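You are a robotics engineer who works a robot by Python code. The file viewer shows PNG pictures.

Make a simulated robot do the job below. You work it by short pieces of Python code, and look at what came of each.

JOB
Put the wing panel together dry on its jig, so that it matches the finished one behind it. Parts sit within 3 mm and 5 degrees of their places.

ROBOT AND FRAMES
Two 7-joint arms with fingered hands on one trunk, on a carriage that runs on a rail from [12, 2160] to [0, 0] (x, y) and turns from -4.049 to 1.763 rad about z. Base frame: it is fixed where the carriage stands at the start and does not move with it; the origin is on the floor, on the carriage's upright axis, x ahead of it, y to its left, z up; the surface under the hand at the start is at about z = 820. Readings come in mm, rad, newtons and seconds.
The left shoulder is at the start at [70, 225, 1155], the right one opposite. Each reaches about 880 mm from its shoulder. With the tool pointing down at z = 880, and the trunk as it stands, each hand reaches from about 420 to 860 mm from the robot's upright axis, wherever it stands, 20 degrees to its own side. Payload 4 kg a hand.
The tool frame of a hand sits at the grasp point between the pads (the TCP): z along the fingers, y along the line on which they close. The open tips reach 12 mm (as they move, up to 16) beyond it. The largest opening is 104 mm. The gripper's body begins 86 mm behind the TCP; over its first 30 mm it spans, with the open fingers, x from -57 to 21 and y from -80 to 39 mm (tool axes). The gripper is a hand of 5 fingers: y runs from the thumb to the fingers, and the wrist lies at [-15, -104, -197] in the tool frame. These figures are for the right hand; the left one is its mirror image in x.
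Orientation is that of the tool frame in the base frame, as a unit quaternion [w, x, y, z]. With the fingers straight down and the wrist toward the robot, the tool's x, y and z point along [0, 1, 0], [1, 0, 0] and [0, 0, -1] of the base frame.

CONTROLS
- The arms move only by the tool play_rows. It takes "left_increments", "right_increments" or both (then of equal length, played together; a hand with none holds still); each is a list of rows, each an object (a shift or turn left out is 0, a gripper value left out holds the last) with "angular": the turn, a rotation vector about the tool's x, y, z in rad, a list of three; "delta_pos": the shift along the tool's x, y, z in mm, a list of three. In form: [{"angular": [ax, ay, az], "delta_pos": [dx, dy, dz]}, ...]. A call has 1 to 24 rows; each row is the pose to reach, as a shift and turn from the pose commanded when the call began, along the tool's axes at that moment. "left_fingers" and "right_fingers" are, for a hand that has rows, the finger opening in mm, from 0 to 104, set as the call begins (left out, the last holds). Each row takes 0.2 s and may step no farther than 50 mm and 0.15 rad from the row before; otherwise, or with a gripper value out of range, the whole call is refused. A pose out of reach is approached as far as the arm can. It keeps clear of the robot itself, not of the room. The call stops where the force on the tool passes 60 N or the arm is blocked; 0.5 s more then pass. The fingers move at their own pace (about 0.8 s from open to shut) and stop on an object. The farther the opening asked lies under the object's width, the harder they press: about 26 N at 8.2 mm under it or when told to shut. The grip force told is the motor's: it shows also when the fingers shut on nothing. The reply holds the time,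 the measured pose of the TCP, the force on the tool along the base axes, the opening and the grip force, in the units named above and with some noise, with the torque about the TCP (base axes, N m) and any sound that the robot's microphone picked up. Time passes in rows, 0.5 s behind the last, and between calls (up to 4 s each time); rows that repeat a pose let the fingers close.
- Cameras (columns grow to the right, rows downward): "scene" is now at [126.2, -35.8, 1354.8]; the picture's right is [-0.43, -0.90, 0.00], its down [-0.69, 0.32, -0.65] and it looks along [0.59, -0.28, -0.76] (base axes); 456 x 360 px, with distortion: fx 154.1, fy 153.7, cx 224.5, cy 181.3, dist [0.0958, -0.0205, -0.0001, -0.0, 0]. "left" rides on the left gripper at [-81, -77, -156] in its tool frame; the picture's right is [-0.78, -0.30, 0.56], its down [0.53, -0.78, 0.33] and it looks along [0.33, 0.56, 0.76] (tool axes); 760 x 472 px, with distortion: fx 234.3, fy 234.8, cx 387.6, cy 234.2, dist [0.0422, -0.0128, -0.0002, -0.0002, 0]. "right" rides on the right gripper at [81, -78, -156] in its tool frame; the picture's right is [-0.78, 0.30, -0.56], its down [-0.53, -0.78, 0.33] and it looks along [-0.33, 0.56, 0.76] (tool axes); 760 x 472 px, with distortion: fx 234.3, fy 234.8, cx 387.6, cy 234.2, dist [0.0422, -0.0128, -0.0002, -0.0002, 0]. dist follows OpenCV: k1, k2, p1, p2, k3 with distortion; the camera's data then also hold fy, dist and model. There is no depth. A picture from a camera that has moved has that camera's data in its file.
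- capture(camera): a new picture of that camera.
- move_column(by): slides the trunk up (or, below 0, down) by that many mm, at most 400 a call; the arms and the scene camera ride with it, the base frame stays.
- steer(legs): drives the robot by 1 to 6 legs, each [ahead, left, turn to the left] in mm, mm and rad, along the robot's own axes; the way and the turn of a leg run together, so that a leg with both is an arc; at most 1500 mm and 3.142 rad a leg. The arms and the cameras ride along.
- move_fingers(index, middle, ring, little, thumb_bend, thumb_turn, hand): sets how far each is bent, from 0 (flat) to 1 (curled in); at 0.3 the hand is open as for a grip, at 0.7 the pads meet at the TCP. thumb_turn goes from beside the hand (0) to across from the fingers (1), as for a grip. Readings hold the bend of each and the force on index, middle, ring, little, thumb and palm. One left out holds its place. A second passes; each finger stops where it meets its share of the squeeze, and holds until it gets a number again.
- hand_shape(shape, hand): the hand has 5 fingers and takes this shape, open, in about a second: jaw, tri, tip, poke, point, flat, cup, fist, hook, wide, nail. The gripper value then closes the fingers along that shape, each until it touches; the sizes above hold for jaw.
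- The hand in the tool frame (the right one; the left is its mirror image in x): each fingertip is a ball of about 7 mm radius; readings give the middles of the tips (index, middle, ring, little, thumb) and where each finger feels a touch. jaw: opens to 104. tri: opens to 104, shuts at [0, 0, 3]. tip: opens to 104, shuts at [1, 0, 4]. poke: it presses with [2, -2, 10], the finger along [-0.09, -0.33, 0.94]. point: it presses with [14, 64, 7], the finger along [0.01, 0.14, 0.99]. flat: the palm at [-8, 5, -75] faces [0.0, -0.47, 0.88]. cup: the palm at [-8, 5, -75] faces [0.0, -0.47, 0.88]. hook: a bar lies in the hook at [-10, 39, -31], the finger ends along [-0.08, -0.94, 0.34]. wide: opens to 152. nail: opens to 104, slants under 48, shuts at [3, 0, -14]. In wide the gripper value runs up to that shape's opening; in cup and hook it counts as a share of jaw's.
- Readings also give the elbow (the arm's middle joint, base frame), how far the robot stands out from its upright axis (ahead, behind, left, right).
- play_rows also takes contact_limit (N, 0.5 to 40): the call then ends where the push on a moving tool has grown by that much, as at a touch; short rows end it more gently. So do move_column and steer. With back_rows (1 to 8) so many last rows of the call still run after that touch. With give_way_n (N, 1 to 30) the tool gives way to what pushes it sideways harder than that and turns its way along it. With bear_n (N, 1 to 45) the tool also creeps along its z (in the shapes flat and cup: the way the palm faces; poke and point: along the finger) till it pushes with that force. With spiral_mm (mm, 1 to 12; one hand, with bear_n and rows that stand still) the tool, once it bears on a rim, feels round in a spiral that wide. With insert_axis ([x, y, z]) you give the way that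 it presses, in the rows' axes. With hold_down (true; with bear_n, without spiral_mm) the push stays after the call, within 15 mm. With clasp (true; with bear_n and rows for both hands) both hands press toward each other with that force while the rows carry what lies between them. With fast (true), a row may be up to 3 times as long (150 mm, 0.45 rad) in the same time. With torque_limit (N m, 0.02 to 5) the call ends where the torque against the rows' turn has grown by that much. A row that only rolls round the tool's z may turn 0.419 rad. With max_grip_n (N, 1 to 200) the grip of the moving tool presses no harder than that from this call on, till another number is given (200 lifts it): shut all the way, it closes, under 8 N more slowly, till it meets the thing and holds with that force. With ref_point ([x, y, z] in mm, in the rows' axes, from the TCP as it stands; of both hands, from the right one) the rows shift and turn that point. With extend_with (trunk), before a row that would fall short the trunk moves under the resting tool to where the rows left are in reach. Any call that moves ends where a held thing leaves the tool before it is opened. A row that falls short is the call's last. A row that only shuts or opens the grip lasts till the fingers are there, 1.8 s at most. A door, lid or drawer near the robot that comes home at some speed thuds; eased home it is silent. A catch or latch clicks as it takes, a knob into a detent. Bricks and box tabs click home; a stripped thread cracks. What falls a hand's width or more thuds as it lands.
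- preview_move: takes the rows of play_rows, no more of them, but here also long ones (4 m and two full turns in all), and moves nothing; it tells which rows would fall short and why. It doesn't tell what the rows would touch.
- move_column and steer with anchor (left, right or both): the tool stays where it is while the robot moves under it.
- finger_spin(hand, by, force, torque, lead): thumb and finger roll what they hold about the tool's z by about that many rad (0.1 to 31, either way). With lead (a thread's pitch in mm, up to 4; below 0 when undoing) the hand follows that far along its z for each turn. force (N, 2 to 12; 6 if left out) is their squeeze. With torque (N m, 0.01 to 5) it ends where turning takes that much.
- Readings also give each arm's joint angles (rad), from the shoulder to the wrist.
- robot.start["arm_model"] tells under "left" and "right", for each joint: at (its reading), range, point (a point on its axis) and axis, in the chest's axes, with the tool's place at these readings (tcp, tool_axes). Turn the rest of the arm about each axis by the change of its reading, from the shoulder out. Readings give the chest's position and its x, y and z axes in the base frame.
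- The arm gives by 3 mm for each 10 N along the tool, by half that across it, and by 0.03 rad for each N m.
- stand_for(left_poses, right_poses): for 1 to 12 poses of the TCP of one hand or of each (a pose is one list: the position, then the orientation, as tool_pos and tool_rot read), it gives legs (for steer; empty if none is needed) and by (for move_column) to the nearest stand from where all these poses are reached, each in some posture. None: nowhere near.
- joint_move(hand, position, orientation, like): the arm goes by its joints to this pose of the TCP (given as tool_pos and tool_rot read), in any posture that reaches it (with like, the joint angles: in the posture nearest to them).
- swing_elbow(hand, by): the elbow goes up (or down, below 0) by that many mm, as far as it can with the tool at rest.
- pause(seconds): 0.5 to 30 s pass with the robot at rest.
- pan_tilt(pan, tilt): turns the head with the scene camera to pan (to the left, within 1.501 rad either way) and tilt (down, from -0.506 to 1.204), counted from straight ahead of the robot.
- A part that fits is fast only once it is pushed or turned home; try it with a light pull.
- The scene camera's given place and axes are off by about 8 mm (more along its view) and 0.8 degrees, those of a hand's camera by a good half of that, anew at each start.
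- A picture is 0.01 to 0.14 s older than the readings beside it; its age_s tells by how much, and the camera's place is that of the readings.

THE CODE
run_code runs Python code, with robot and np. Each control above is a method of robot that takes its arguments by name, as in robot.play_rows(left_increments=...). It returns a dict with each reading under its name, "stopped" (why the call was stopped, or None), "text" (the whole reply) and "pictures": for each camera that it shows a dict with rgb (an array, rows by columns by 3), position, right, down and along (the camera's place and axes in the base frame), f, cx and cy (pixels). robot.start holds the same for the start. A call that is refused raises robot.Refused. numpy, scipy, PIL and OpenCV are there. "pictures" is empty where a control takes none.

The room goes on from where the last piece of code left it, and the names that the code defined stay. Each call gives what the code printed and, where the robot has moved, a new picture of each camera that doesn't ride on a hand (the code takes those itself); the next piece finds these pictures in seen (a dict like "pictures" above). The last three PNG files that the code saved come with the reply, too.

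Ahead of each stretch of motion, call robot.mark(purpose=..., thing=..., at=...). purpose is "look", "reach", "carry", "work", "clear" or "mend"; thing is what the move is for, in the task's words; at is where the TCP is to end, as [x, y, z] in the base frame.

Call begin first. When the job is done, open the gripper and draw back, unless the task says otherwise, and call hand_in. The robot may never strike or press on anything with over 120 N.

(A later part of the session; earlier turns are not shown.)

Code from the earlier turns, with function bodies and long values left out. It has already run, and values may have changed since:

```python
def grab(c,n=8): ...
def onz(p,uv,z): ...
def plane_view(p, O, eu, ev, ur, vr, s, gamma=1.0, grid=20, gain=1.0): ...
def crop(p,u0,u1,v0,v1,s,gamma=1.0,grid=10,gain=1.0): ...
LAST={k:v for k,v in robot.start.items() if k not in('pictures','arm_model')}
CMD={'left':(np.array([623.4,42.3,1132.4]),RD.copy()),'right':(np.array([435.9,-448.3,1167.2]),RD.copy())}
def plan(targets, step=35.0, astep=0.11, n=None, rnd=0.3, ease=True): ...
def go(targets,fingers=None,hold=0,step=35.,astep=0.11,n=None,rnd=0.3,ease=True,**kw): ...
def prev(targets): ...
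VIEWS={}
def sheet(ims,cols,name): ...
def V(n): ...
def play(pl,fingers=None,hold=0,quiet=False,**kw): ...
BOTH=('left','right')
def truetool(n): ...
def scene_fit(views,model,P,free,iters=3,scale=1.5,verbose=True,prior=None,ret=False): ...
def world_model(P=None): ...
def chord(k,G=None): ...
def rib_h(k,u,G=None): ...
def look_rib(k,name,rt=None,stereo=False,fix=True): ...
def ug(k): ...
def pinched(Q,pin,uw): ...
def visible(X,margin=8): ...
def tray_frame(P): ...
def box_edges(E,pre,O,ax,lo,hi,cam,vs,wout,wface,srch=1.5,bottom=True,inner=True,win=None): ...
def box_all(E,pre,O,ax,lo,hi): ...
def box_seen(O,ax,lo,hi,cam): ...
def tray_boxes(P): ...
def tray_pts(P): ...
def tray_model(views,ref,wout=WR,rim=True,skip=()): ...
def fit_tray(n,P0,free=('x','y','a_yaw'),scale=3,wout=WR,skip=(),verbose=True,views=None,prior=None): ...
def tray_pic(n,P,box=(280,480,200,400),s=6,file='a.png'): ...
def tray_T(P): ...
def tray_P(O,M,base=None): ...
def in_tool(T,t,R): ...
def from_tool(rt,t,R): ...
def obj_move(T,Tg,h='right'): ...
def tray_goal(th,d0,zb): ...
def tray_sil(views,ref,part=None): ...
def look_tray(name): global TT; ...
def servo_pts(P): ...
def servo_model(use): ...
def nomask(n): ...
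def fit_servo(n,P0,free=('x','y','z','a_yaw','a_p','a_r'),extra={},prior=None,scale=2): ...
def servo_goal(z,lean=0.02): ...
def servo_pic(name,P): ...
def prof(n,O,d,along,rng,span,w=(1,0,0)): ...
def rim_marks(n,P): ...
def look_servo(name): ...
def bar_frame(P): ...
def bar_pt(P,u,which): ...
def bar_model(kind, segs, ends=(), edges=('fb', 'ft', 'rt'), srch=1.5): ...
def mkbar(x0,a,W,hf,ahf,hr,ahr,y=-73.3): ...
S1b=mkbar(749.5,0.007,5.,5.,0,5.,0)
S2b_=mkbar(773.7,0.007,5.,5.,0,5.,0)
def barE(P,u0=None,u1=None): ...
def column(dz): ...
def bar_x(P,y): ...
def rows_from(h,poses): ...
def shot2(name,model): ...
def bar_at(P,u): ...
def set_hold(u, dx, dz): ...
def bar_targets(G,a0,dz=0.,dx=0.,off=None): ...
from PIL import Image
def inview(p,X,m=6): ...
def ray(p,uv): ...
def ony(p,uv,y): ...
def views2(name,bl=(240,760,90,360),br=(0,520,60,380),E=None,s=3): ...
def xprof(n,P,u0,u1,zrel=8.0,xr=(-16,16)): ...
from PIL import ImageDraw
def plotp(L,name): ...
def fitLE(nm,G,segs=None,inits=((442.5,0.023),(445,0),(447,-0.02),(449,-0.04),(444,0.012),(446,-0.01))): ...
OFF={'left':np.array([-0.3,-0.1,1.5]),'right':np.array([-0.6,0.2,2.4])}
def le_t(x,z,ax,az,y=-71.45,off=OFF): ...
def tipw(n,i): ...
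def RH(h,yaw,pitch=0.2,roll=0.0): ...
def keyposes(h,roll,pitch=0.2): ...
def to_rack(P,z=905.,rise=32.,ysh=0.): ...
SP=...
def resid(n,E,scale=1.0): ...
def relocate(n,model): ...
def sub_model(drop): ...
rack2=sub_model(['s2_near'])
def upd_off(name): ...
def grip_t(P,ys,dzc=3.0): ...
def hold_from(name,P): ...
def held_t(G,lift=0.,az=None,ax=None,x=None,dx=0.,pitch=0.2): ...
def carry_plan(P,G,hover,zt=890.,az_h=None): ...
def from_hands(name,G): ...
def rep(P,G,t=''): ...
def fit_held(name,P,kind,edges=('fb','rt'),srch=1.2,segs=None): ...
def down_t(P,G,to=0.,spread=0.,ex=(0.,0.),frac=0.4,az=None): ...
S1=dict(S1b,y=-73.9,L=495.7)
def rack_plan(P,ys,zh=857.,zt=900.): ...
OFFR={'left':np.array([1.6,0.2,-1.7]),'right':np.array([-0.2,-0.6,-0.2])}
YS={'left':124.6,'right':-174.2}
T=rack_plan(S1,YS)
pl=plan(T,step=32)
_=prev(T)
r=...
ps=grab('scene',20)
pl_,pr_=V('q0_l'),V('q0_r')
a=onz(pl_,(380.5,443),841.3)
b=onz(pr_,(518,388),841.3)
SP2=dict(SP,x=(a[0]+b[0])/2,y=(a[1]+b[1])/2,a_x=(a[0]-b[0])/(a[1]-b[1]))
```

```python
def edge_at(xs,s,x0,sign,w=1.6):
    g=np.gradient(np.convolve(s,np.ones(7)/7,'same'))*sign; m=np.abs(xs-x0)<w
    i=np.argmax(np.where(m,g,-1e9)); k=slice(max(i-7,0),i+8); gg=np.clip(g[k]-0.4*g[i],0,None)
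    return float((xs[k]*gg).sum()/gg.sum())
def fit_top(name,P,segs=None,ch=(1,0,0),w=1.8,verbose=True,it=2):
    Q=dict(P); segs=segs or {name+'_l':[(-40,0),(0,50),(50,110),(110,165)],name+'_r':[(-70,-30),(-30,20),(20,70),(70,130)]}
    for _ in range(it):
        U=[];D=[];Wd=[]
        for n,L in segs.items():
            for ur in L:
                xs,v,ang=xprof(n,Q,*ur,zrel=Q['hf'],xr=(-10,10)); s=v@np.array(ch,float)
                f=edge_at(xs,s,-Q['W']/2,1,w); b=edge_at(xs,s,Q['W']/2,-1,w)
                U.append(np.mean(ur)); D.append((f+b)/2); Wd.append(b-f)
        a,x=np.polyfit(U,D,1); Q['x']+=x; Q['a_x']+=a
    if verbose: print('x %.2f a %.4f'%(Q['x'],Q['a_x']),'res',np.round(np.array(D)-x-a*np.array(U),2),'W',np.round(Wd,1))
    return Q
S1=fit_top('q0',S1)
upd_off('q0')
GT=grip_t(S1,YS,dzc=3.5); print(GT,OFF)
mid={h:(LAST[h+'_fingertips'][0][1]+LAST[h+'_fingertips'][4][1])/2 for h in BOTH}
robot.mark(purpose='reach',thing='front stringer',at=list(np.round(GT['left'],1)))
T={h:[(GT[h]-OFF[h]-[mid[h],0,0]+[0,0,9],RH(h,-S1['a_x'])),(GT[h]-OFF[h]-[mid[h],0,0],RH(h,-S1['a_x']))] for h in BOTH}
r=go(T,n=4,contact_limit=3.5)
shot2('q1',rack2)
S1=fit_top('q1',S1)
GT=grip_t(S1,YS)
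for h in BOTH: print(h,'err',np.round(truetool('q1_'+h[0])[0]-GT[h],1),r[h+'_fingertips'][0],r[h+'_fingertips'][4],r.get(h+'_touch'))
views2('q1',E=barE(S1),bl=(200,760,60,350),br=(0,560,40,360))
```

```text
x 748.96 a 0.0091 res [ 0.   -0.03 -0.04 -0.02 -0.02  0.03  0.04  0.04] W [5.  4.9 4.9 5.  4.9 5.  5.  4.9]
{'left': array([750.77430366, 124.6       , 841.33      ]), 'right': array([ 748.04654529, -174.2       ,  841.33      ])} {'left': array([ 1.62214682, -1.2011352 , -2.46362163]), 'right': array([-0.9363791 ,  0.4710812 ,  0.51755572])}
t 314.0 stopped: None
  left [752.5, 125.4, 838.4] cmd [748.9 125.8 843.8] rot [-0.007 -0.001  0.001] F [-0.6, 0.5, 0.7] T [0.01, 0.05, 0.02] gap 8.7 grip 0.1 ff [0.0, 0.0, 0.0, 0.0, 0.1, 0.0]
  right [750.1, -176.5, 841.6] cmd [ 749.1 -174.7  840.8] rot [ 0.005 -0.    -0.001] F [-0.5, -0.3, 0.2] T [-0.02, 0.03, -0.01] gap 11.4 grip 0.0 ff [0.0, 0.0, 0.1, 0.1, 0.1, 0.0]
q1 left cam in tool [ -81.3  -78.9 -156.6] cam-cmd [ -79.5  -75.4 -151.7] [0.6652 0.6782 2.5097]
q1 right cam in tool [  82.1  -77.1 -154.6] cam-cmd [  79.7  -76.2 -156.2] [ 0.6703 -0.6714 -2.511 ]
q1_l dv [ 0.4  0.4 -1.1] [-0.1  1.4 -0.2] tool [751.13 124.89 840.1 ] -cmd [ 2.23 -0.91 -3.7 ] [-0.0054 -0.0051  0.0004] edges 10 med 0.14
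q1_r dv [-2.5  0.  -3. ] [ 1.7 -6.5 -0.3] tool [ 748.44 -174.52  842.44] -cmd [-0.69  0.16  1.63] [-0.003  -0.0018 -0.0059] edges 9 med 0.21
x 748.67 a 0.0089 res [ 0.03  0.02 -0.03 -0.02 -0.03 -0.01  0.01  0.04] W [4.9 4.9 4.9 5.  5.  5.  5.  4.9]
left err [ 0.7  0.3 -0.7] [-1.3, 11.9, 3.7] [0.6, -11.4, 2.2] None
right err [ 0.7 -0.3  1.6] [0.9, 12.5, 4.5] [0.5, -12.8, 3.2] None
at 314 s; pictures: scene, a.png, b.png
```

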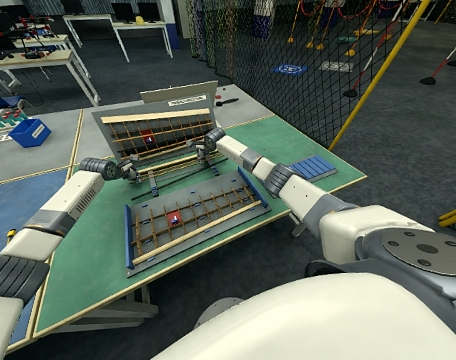

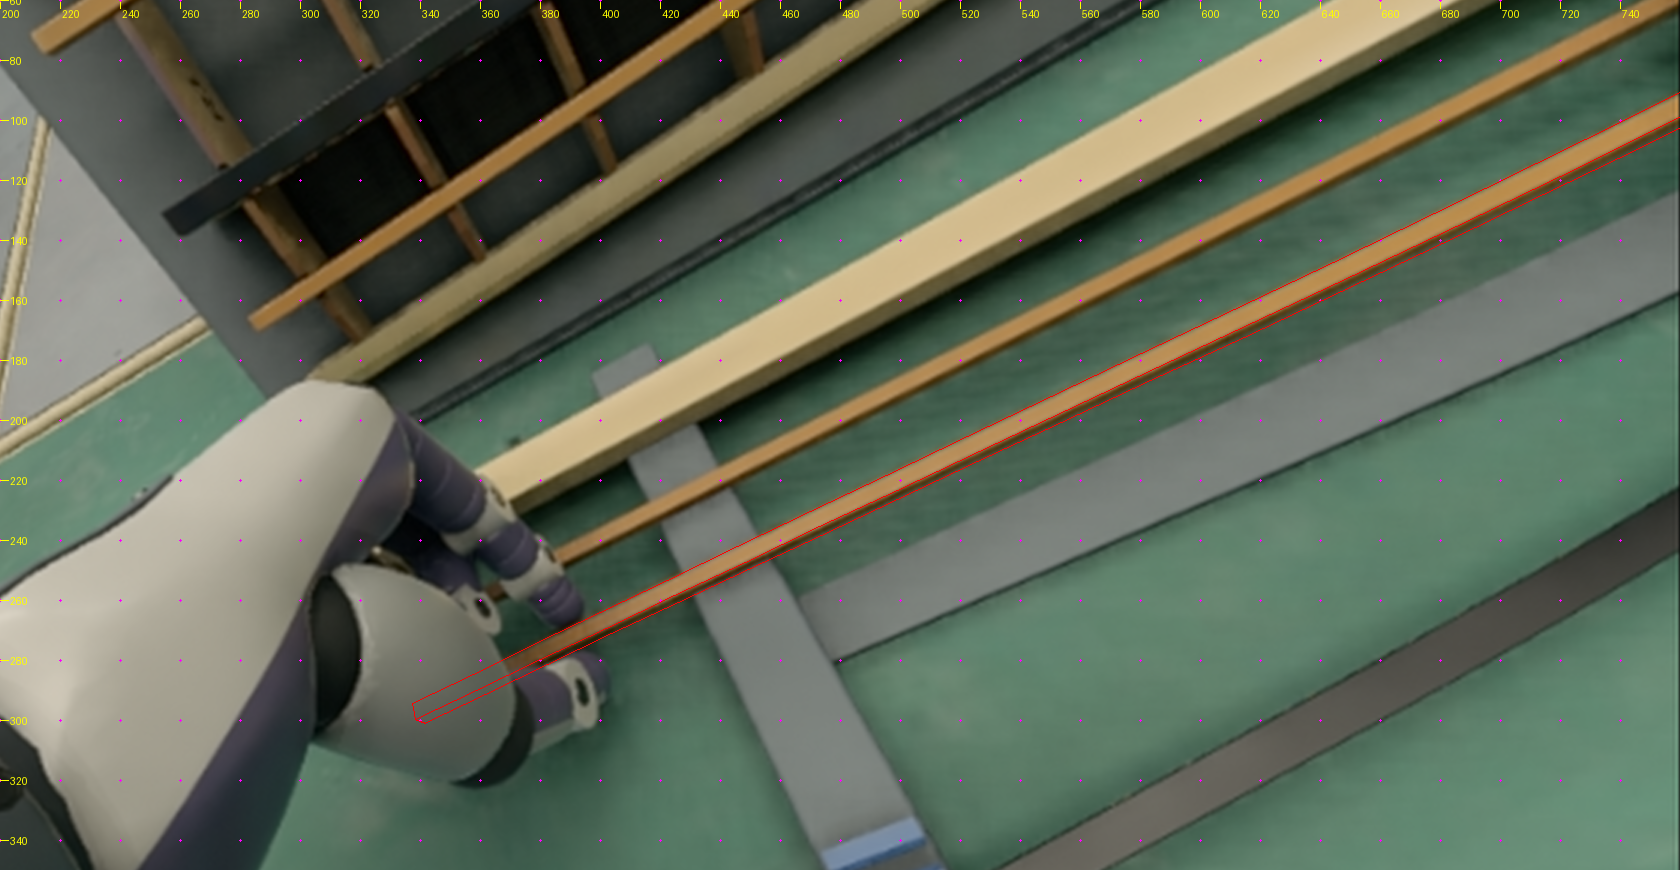

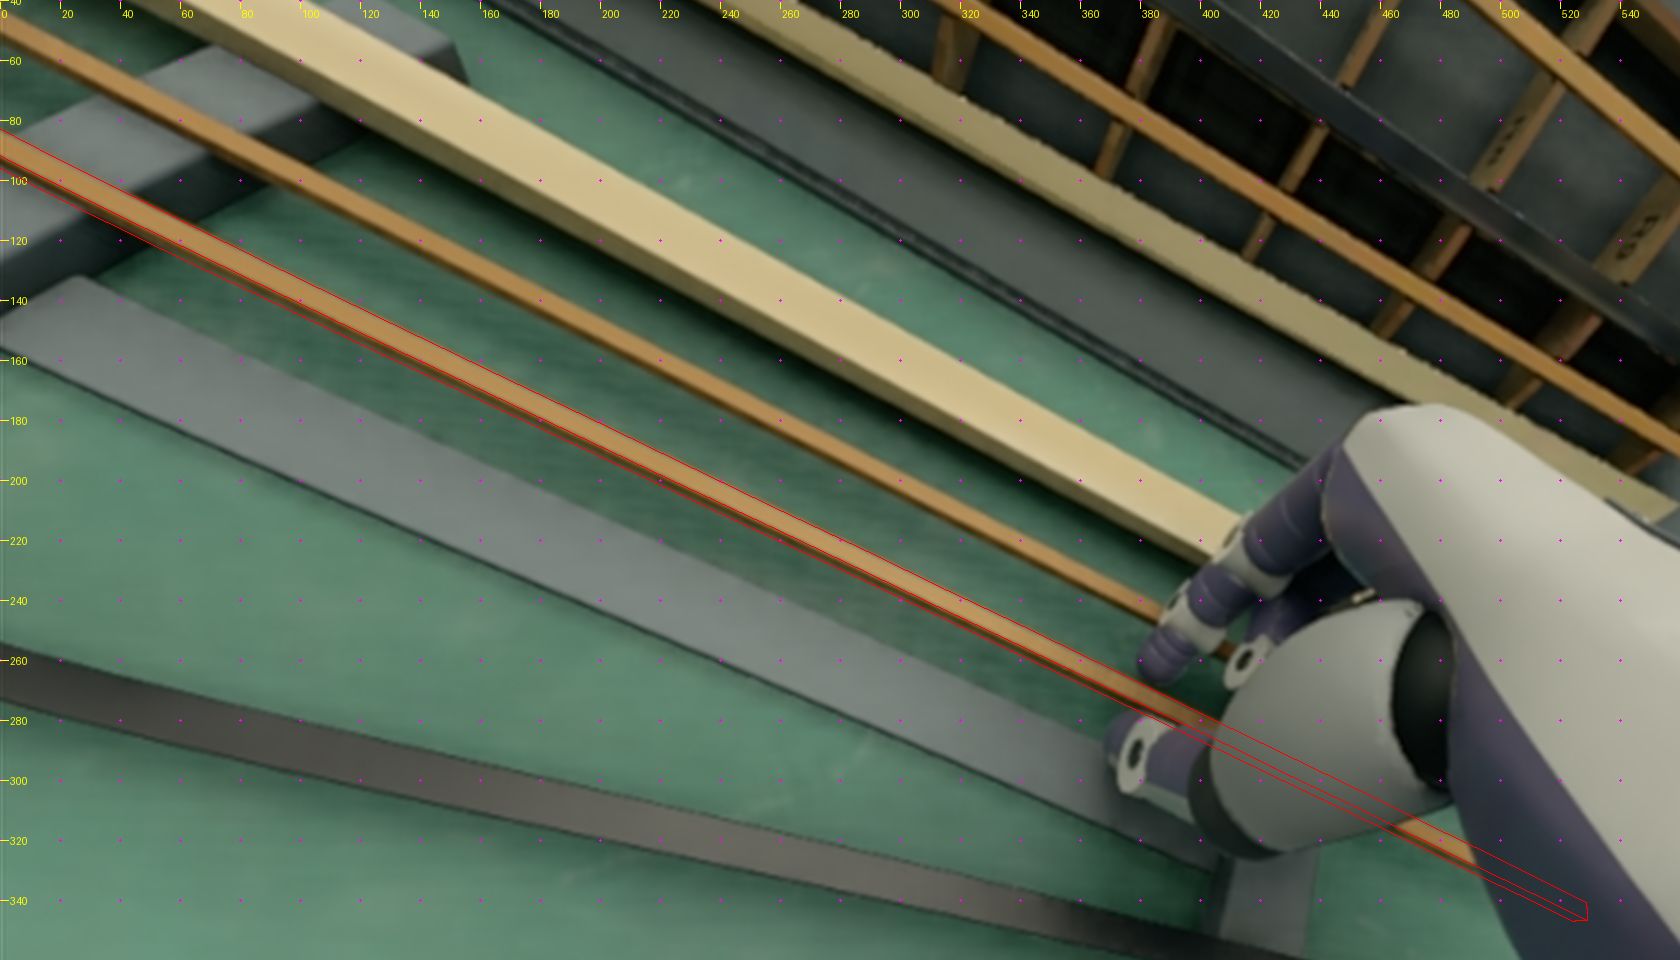

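```python
robot.mark(purpose='reach',thing='front stringer',at=list(np.round(GT['left'],1)))
pl={'left':[(CMD['left'][0]+[-0.3,0,0.6],CMD['left'][1])]*5,'right':[(CMD['right'][0]+[0,0,-1.3],CMD['right'][1])]*5}
r=play(pl,fingers={'left':0,'right':0},max_grip_n=7.8)
for h in BOTH: print(h,r[h+'_fingertips'][0],r[h+'_fingertips'][4],r.get(h+'_touch'))
shot2('q2',rack2)
S1g=fit_top('q2',S1)
hold_from('q2',S1)
rep(S1g,from_hands('q2',S1),'image vs hands')
```

```text
t 315.5 stopped: None
  left [750.9, 126.8, 840.0] cmd [748.6 125.8 844.4] rot [-0.007 -0.001  0.002] F [0.2, -0.9, -0.3] T [0.01, 0.02, -0.01] gap 0.0 grip 7.4 ff [9.7, 0.0, 0.0, 0.0, 9.6, 0.0]
  right [749.9, -176.1, 839.8] cmd [ 749.1 -174.7  839.5] rot [ 0.005 -0.    -0.001] F [0.2, 0.3, 0.6] T [0.0, 0.0, -0.01] gap 3.1 grip 7.5 ff [6.9, 0.1, 0.0, 0.0, 6.8, 0.0]
  * left_mean force [0.15, 0.0, -0.08]
  * left_touch [[-2.3, -0.8, 4.4], None, None, None, [-0.2, -6.1, 3.6]]
  * right_mean force [-0.02, -0.28, 0.29]
  * right_touch [[1.5, 1.2, 2.3], None, None, None, [0.1, -3.4, 2.8]]
left [-2.5, 4.1, 4.2] [0.2, -10.6, 4.2] [[-2.3, -0.8, 4.4], None, None, None, [-0.2, -6.1, 3.6]]
right [1.4, 7.3, 3.9] [0.5, -7.9, 2.9] [[1.5, 1.2, 2.3], None, None, None, [0.1, -3.4, 2.8]]
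q2 left cam in tool [ -81.4  -77.7 -155.4] cam-cmd [ -78.6  -75.5 -151.7] [0.667  0.6802 2.5109]
q2 right cam in tool [  82.9  -77.8 -156.6] cam-cmd [  80.8  -77.1 -157.6] [ 0.6695 -0.6744 -2.5105]
q2_l dv [ 0.8  0.4 -2.2] [-0.   1.2 -0.8] tool [750.11 125.46 841.28] -cmd [ 1.51 -0.34 -3.11] [-0.005  -0.0062  0.0019] edges 10 med 0.14
q2_r dv [-1.6  0.8 -1. ] [ 2.3 -5.3  0.4] tool [ 748.48 -174.91  841.08] -cmd [-0.65 -0.24  1.57] [-0.0016 -0.0026 -0.0047] edges 10 med 0.24
x 747.47 a -0.0028 res [-0.03 -0.04 -0.04 -0.02  0.02  0.01  0.05  0.05] W [4.9 4.9 5.  5.1 5.  5.  5.  4.9]
{'left': {'u': np.float64(199.3574227292276), 'dx': -3.3499999999999996, 'dz': np.float64(-5.9511279483850785)}, 'right': {'u': np.float64(-101.01112738229926), 'dx': -0.7000000000000002, 'dz': np.float64(-5.753404835644346)}} {'left': array([ 1.50977341, -0.34371247, -3.11249368]), 'right': array([-0.65069618, -0.24004618,  1.57096055])}
image vs hands dx root/tip 0.16 -0.11 dz root/tip 0.0 0.0 dy 0.0
at 316 s; pictures: scene
```

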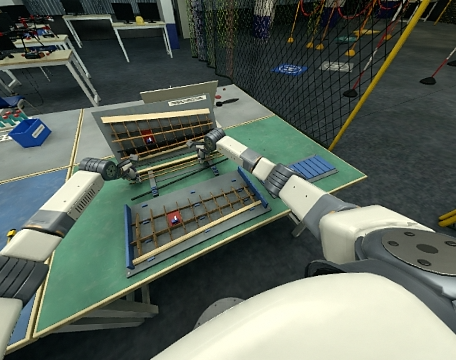

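```python
def notch_c(k,fr):
    y=153.7-50*(k-1); c=chord(k); xw=439.4+0.0052*(y+71.7)
    return np.array([xw+fr*c,y-0.0052*(xw+fr*c-440),834.5+rib_h(k,fr*c)])
print([np.round(notch_c(k,-0.178),1) for k in (1,5,10)],[np.round(notch_c(k,0.27),1) for k in (1,5,10)])
def notch_sheet(views,fr,name,ks=range(1,11),s=14):
    ims=[]
    for k in ks:
        C=notch_c(k,fr); best=[]
        for n in views:
            p=V(n); d=p['position']-C; uv=inview(p,C)
            if uv is None: continue
            fm=VIEWS[n]['free']
            if not fm[int(uv[1]),int(uv[0])]: continue
            best.append((abs(d[1])/np.linalg.norm(d)/np.linalg.norm(d)*(1+(np.hypot(uv[0]-387,uv[1]-234)/234)**2)**0.5,n))
        if not best: ims.append(Image.new('RGB',(20*s,16*s))); continue
        n=max(best)[1]; p=V(n); sg=np.sign(p['position'][1]-C[1])
        im=plane_view(p,C+[0,1.5*sg,0],np.array([1.,0,0]),np.array([0,0,-1.]),(-10,10),(-6,10),s,gamma=0.6,grid=5)
        d=ImageDraw.Draw(im); d.line([((10-3.1)*s,6*s),((10-3.1)*s,11.5*s),((10+3.1)*s,11.5*s),((10+3.1)*s,6*s)],fill=(255,0,0)); d.text((4,14*s),'R%d %s'%(k,n),fill='yellow')
        ims.append(im)
    sheet(ims,5,name)
notch_sheet(['p5_l','p5_r','p6_l','p6_r','e9_l','e9_r','e8_l','e8_r','e14_l','e14_r','e5_l','e5_r'],-0.178,'a.png')
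notch_sheet(['p5_l','p5_r','p6_l','p6_r','e14_l','e14_r'],0.27,'b.png')
```

```text
[array([408.1, 153.9, 862.7]), array([411.8, -46.2, 858.5]), array([ 416.5, -296.2,  853.2])] [array([489.8, 153.4, 863. ]), array([481.5, -46.5, 858.7]), array([ 471.2, -296.5,  853.5])]
at 316 s; pictures: a.png, b.png
```

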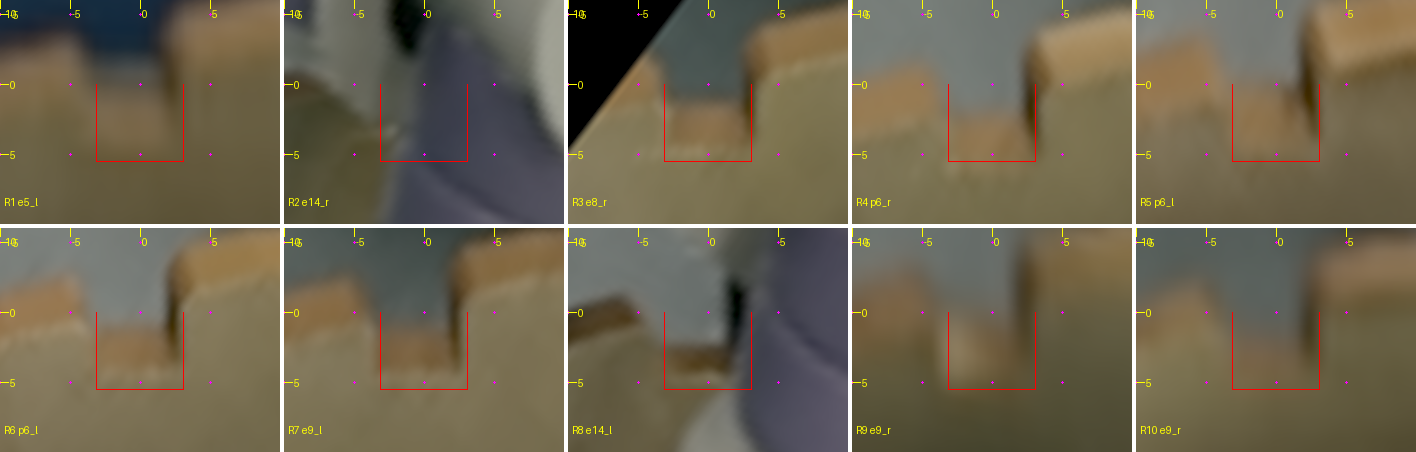

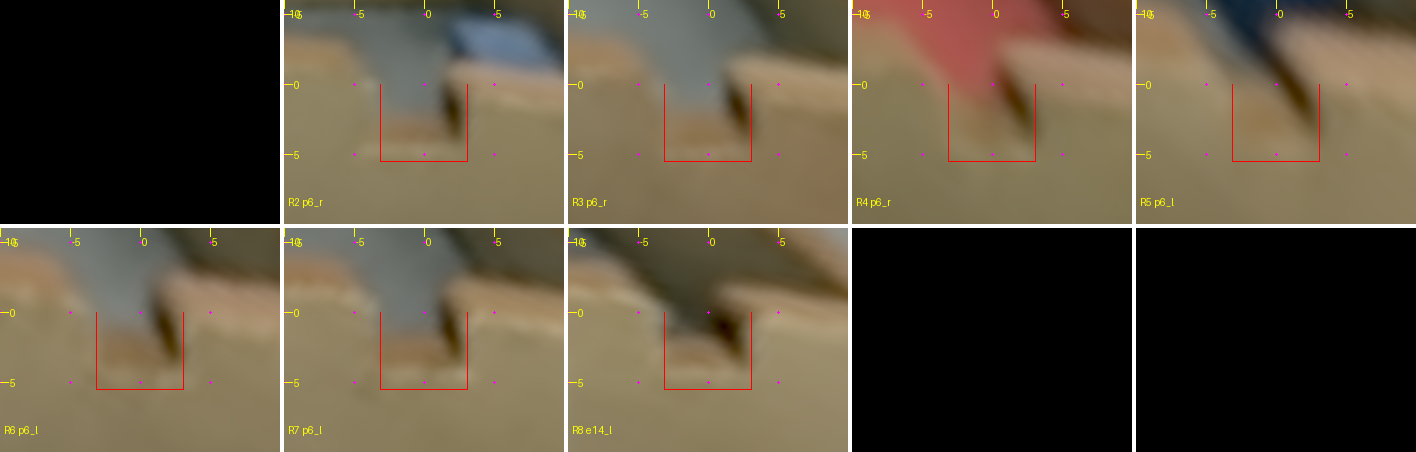

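```python
GS1=dict(S1,x=412.1,y=-71.55,z=853.15,a_x=-0.0187,a_z=0.0211)
S1h=dict(S1,x=S1g['x'],a_x=S1g['a_x'])
# hands keep their present turn relative to the strip
def carry2(P,G,hover,zt=890.,az_h=None,dj=None):
    T=carry_plan(P,G,hover,zt,az_h)
    for h in BOTH:
        Rrel=(RH(h,-P['a_x'])).T@CMD[h][1]
        for i in (1,2,3):
            p,R=T[h][i]; f=[0,0.2,0.9,1][i]
            T[h][i]=(p-f*dj[h],R@Rrel)
    return T
DJ={'left':np.array([1.0,1.0,0.3]),'right':np.array([1.5,1.0,-1.0])}
T=carry2(S1h,GS1,22.5,az_h=0.008,dj=DJ)
pl=plan(T,step=25)
print(len(pl['left']),[tuple(int(v) for v in p) for p,R in pl['left']], sorted(set(round(float(a[0][1]-b[0][1]),1) for a,b in zip(pl['left'],pl['right']))), CMD['left'][0][1]-CMD['right'][0][1])
_=prev(T)
if 'every row' in _['text']:
    robot.mark(purpose='carry',thing='front stringer',at=list(np.round(T['left'][-1][0]+OFF['left'],1)))
    r=play(pl)
    for h in BOTH: print(h,r[h+'_fingertips'][0],r[h+'_fingertips'][4],r.get(h+'_touch'),r[h+'_joint angles'])
    shot2('q3',world_model)
    P3=from_hands('q3',GS1); rep(P3,GS1,'hands')
    views2('q3',E=barE(P3),bl=(200,760,90,380),br=(0,560,60,380))
```

```text
20 [(748, 125, 847), (748, 125, 856), (744, 125, 868), (726, 125, 878), (706, 126, 889), (684, 126, 897), (662, 126, 899), (638, 126, 899), (615, 126, 899), (592, 126, 899), (568, 126, 899), (545, 126, 899), (521, 126, 899), (498, 126, 899), (475, 127, 899), (451, 127, 899), (432, 127, 897), (419, 127, 891), (411, 127, 887), (409, 127, 886)] [300.4, 300.5] 300.4722164004444
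every row is in reach
left fingertips at the last pose, as now bent (base frame): [[416.0, 126.0, 878.0], [407.0, 148.0, 934.0], [404.0, 165.0, 938.0], [403.0, 177.0, 941.0], [401.0, 127.0, 878.0]]
right fingertips at the last pose, as now bent (base frame): [[421.0, -172.0, 877.0], [411.0, -194.0, 933.0], [408.0, -211.0, 936.0], [408.0, -223.0, 940.0], [406.0, -173.0, 878.0]]
t 317.4 stopped: stopped in row 7 (right hand): the held thing left the tool; the commanded pose is now the measured one
  left [702.0, 126.8, 888.7] cmd [702.7 126.2 890.5] rot [-0.005 -0.005  0.   ] F [-0.6, 0.1, 0.9] T [0.0, 0.06, -0.01] gap 0.0 grip 7.6 ff [9.4, 0.1, 0.0, 0.0, 9.7, 0.0]
  right [697.7, -174.6, 887.7] cmd [ 697.8 -174.3  888. ] rot [ 0.003 -0.    -0.006] F [-0.1, 0.1, 0.8] T [-0.02, 0.01, 0.0] gap 0.0 grip 7.5 ff [0.1, 0.0, 0.0, 0.0, 0.0, 0.0]
  * left_touch [[-1.3, -1.0, 4.1], None, None, None, [-0.3, -6.3, 4.4]]
left [-2.5, 4.1, 4.2] [1.0, -11.1, 3.0] [[-1.3, -1.0, 4.1], None, None, None, [-0.3, -6.3, 4.4]] [1.023, 0.492, -1.012, 1.353, 0.75, -1.091, 0.799]
right [1.0, 5.9, 4.9] [-0.2, -6.6, 4.0] None [0.906, 0.524, -0.808, 1.384, -2.428, 1.147, -2.473]
q3 left cam in tool [ -80.   -77.6 -156.7] cam-cmd [ -78.2  -79.1 -155.1] [0.6656 0.6805 2.5097]
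q3 right cam in tool [  82.6  -77.1 -154.9] cam-cmd [  82.2  -77.  -154.7] [ 0.6754 -0.6753 -2.5134]
q3_l dv [ 0.3  0.9 -0.2] [ 0.2 -1.1 -0.8] tool [701.48 127.32 888.82] -cmd [-1.19  1.14 -1.67] [-0.0072 -0.0052 -0.0005] edges 5 med 0.18
q3_r dv [-3.   2.5  2.9] [ 0.  -0.1  0.2] tool [ 697.8  -172.52  882.55] -cmd [-0.04  1.74 -5.49] [ 0.001  -0.0033 -0.0068] edges 4 med 0.1
hands dx root/tip 290.08 280.42 dz root/tip 25.5 25.9 dy -0.2
at 317 s; pictures: scene, a.png, b.png
```

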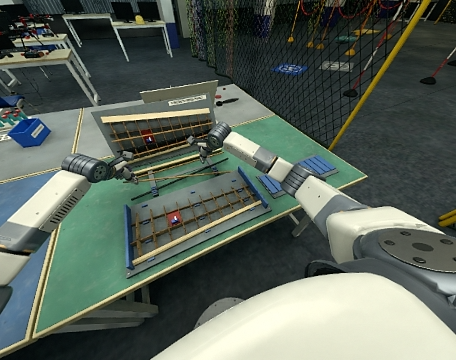

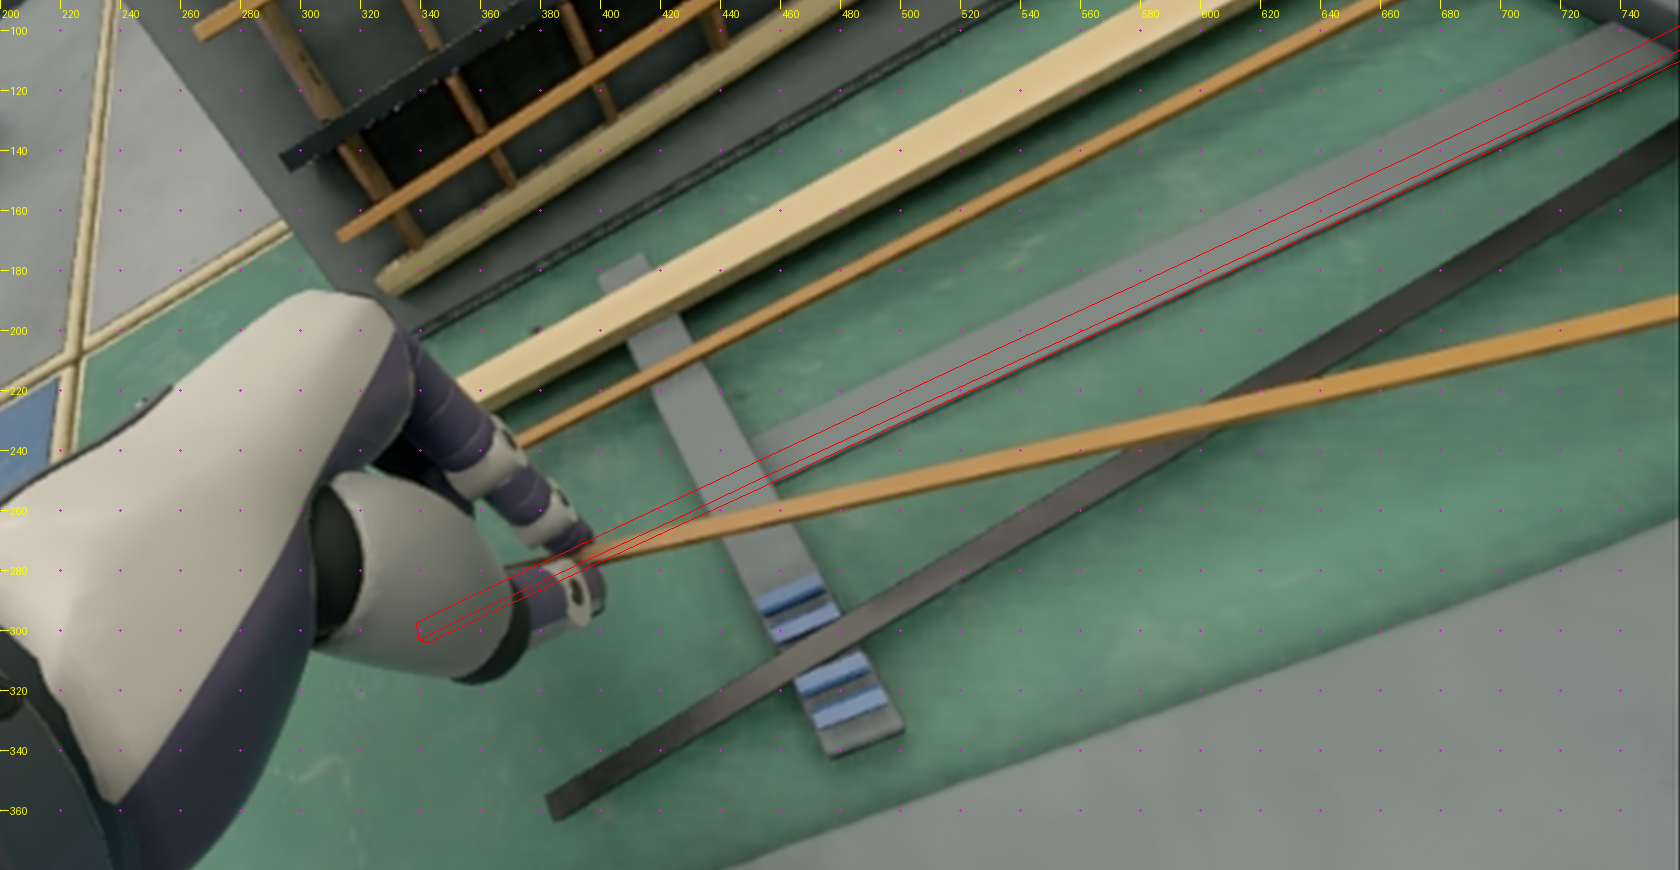

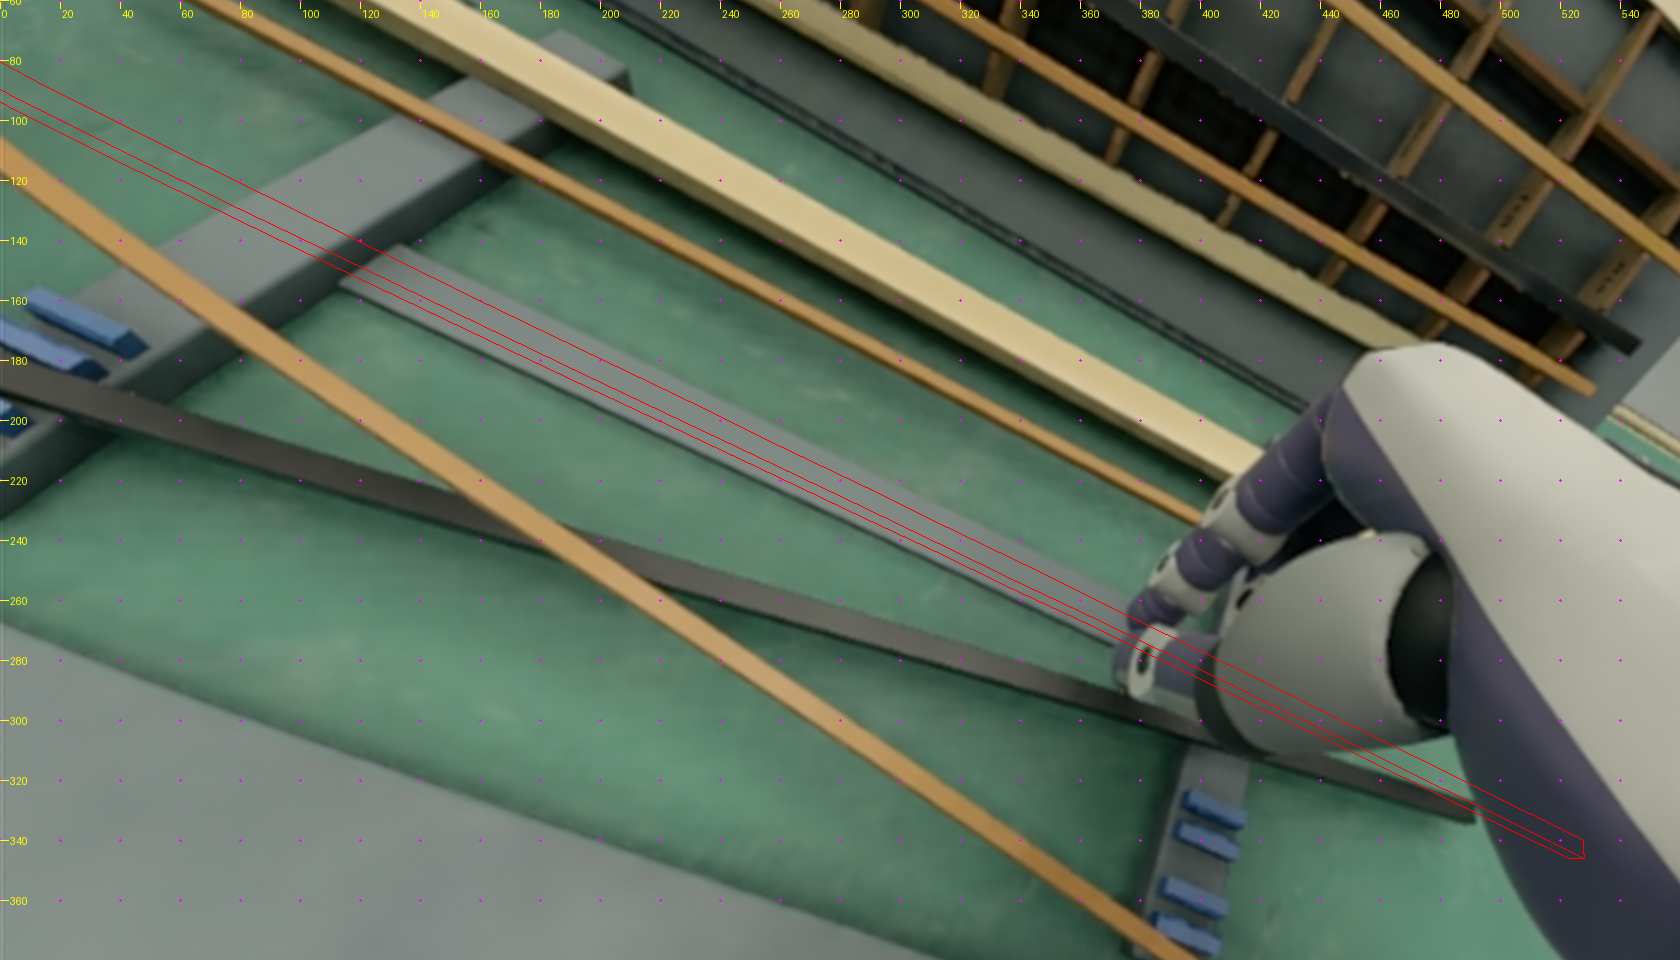

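```python
shot2('q3',rack2)
ps=grab('scene',20)
crop(ps,100,290,130,290,8,grid=20).save('c.png')
crop(V('q3_l'),0,760,0,472,2,grid=20).save('a.png'); crop(V('q3_r'),0,760,0,472,2,grid=20).save('b.png')
```

```text
q3 left cam in tool [ -80.   -77.6 -156.7] cam-cmd [ -78.2  -79.1 -155.1] [0.6656 0.6805 2.5097]
q3 right cam in tool [  82.6  -77.1 -154.9] cam-cmd [  82.2  -77.  -154.7] [ 0.6754 -0.6753 -2.5134]
q3_l dv [ 0.7 -1.3 -1.9] [ 2.9 -0.1 -3.3] tool [701.74 126.13 890.94] -cmd [-0.92 -0.05  0.45] [-0.0042 -0.0029 -0.001 ] edges 19 med 0.16
q3_r dv [ 0.2  0.9 -1.2] [-0.2 -0.7 -0.4] tool [ 697.77 -173.88  887.85] -cmd [-0.06  0.37 -0.19] [ 0.0009 -0.0039 -0.0075] edges 12 med 0.15
at 317 s; pictures: c.png, a.png, b.png
```

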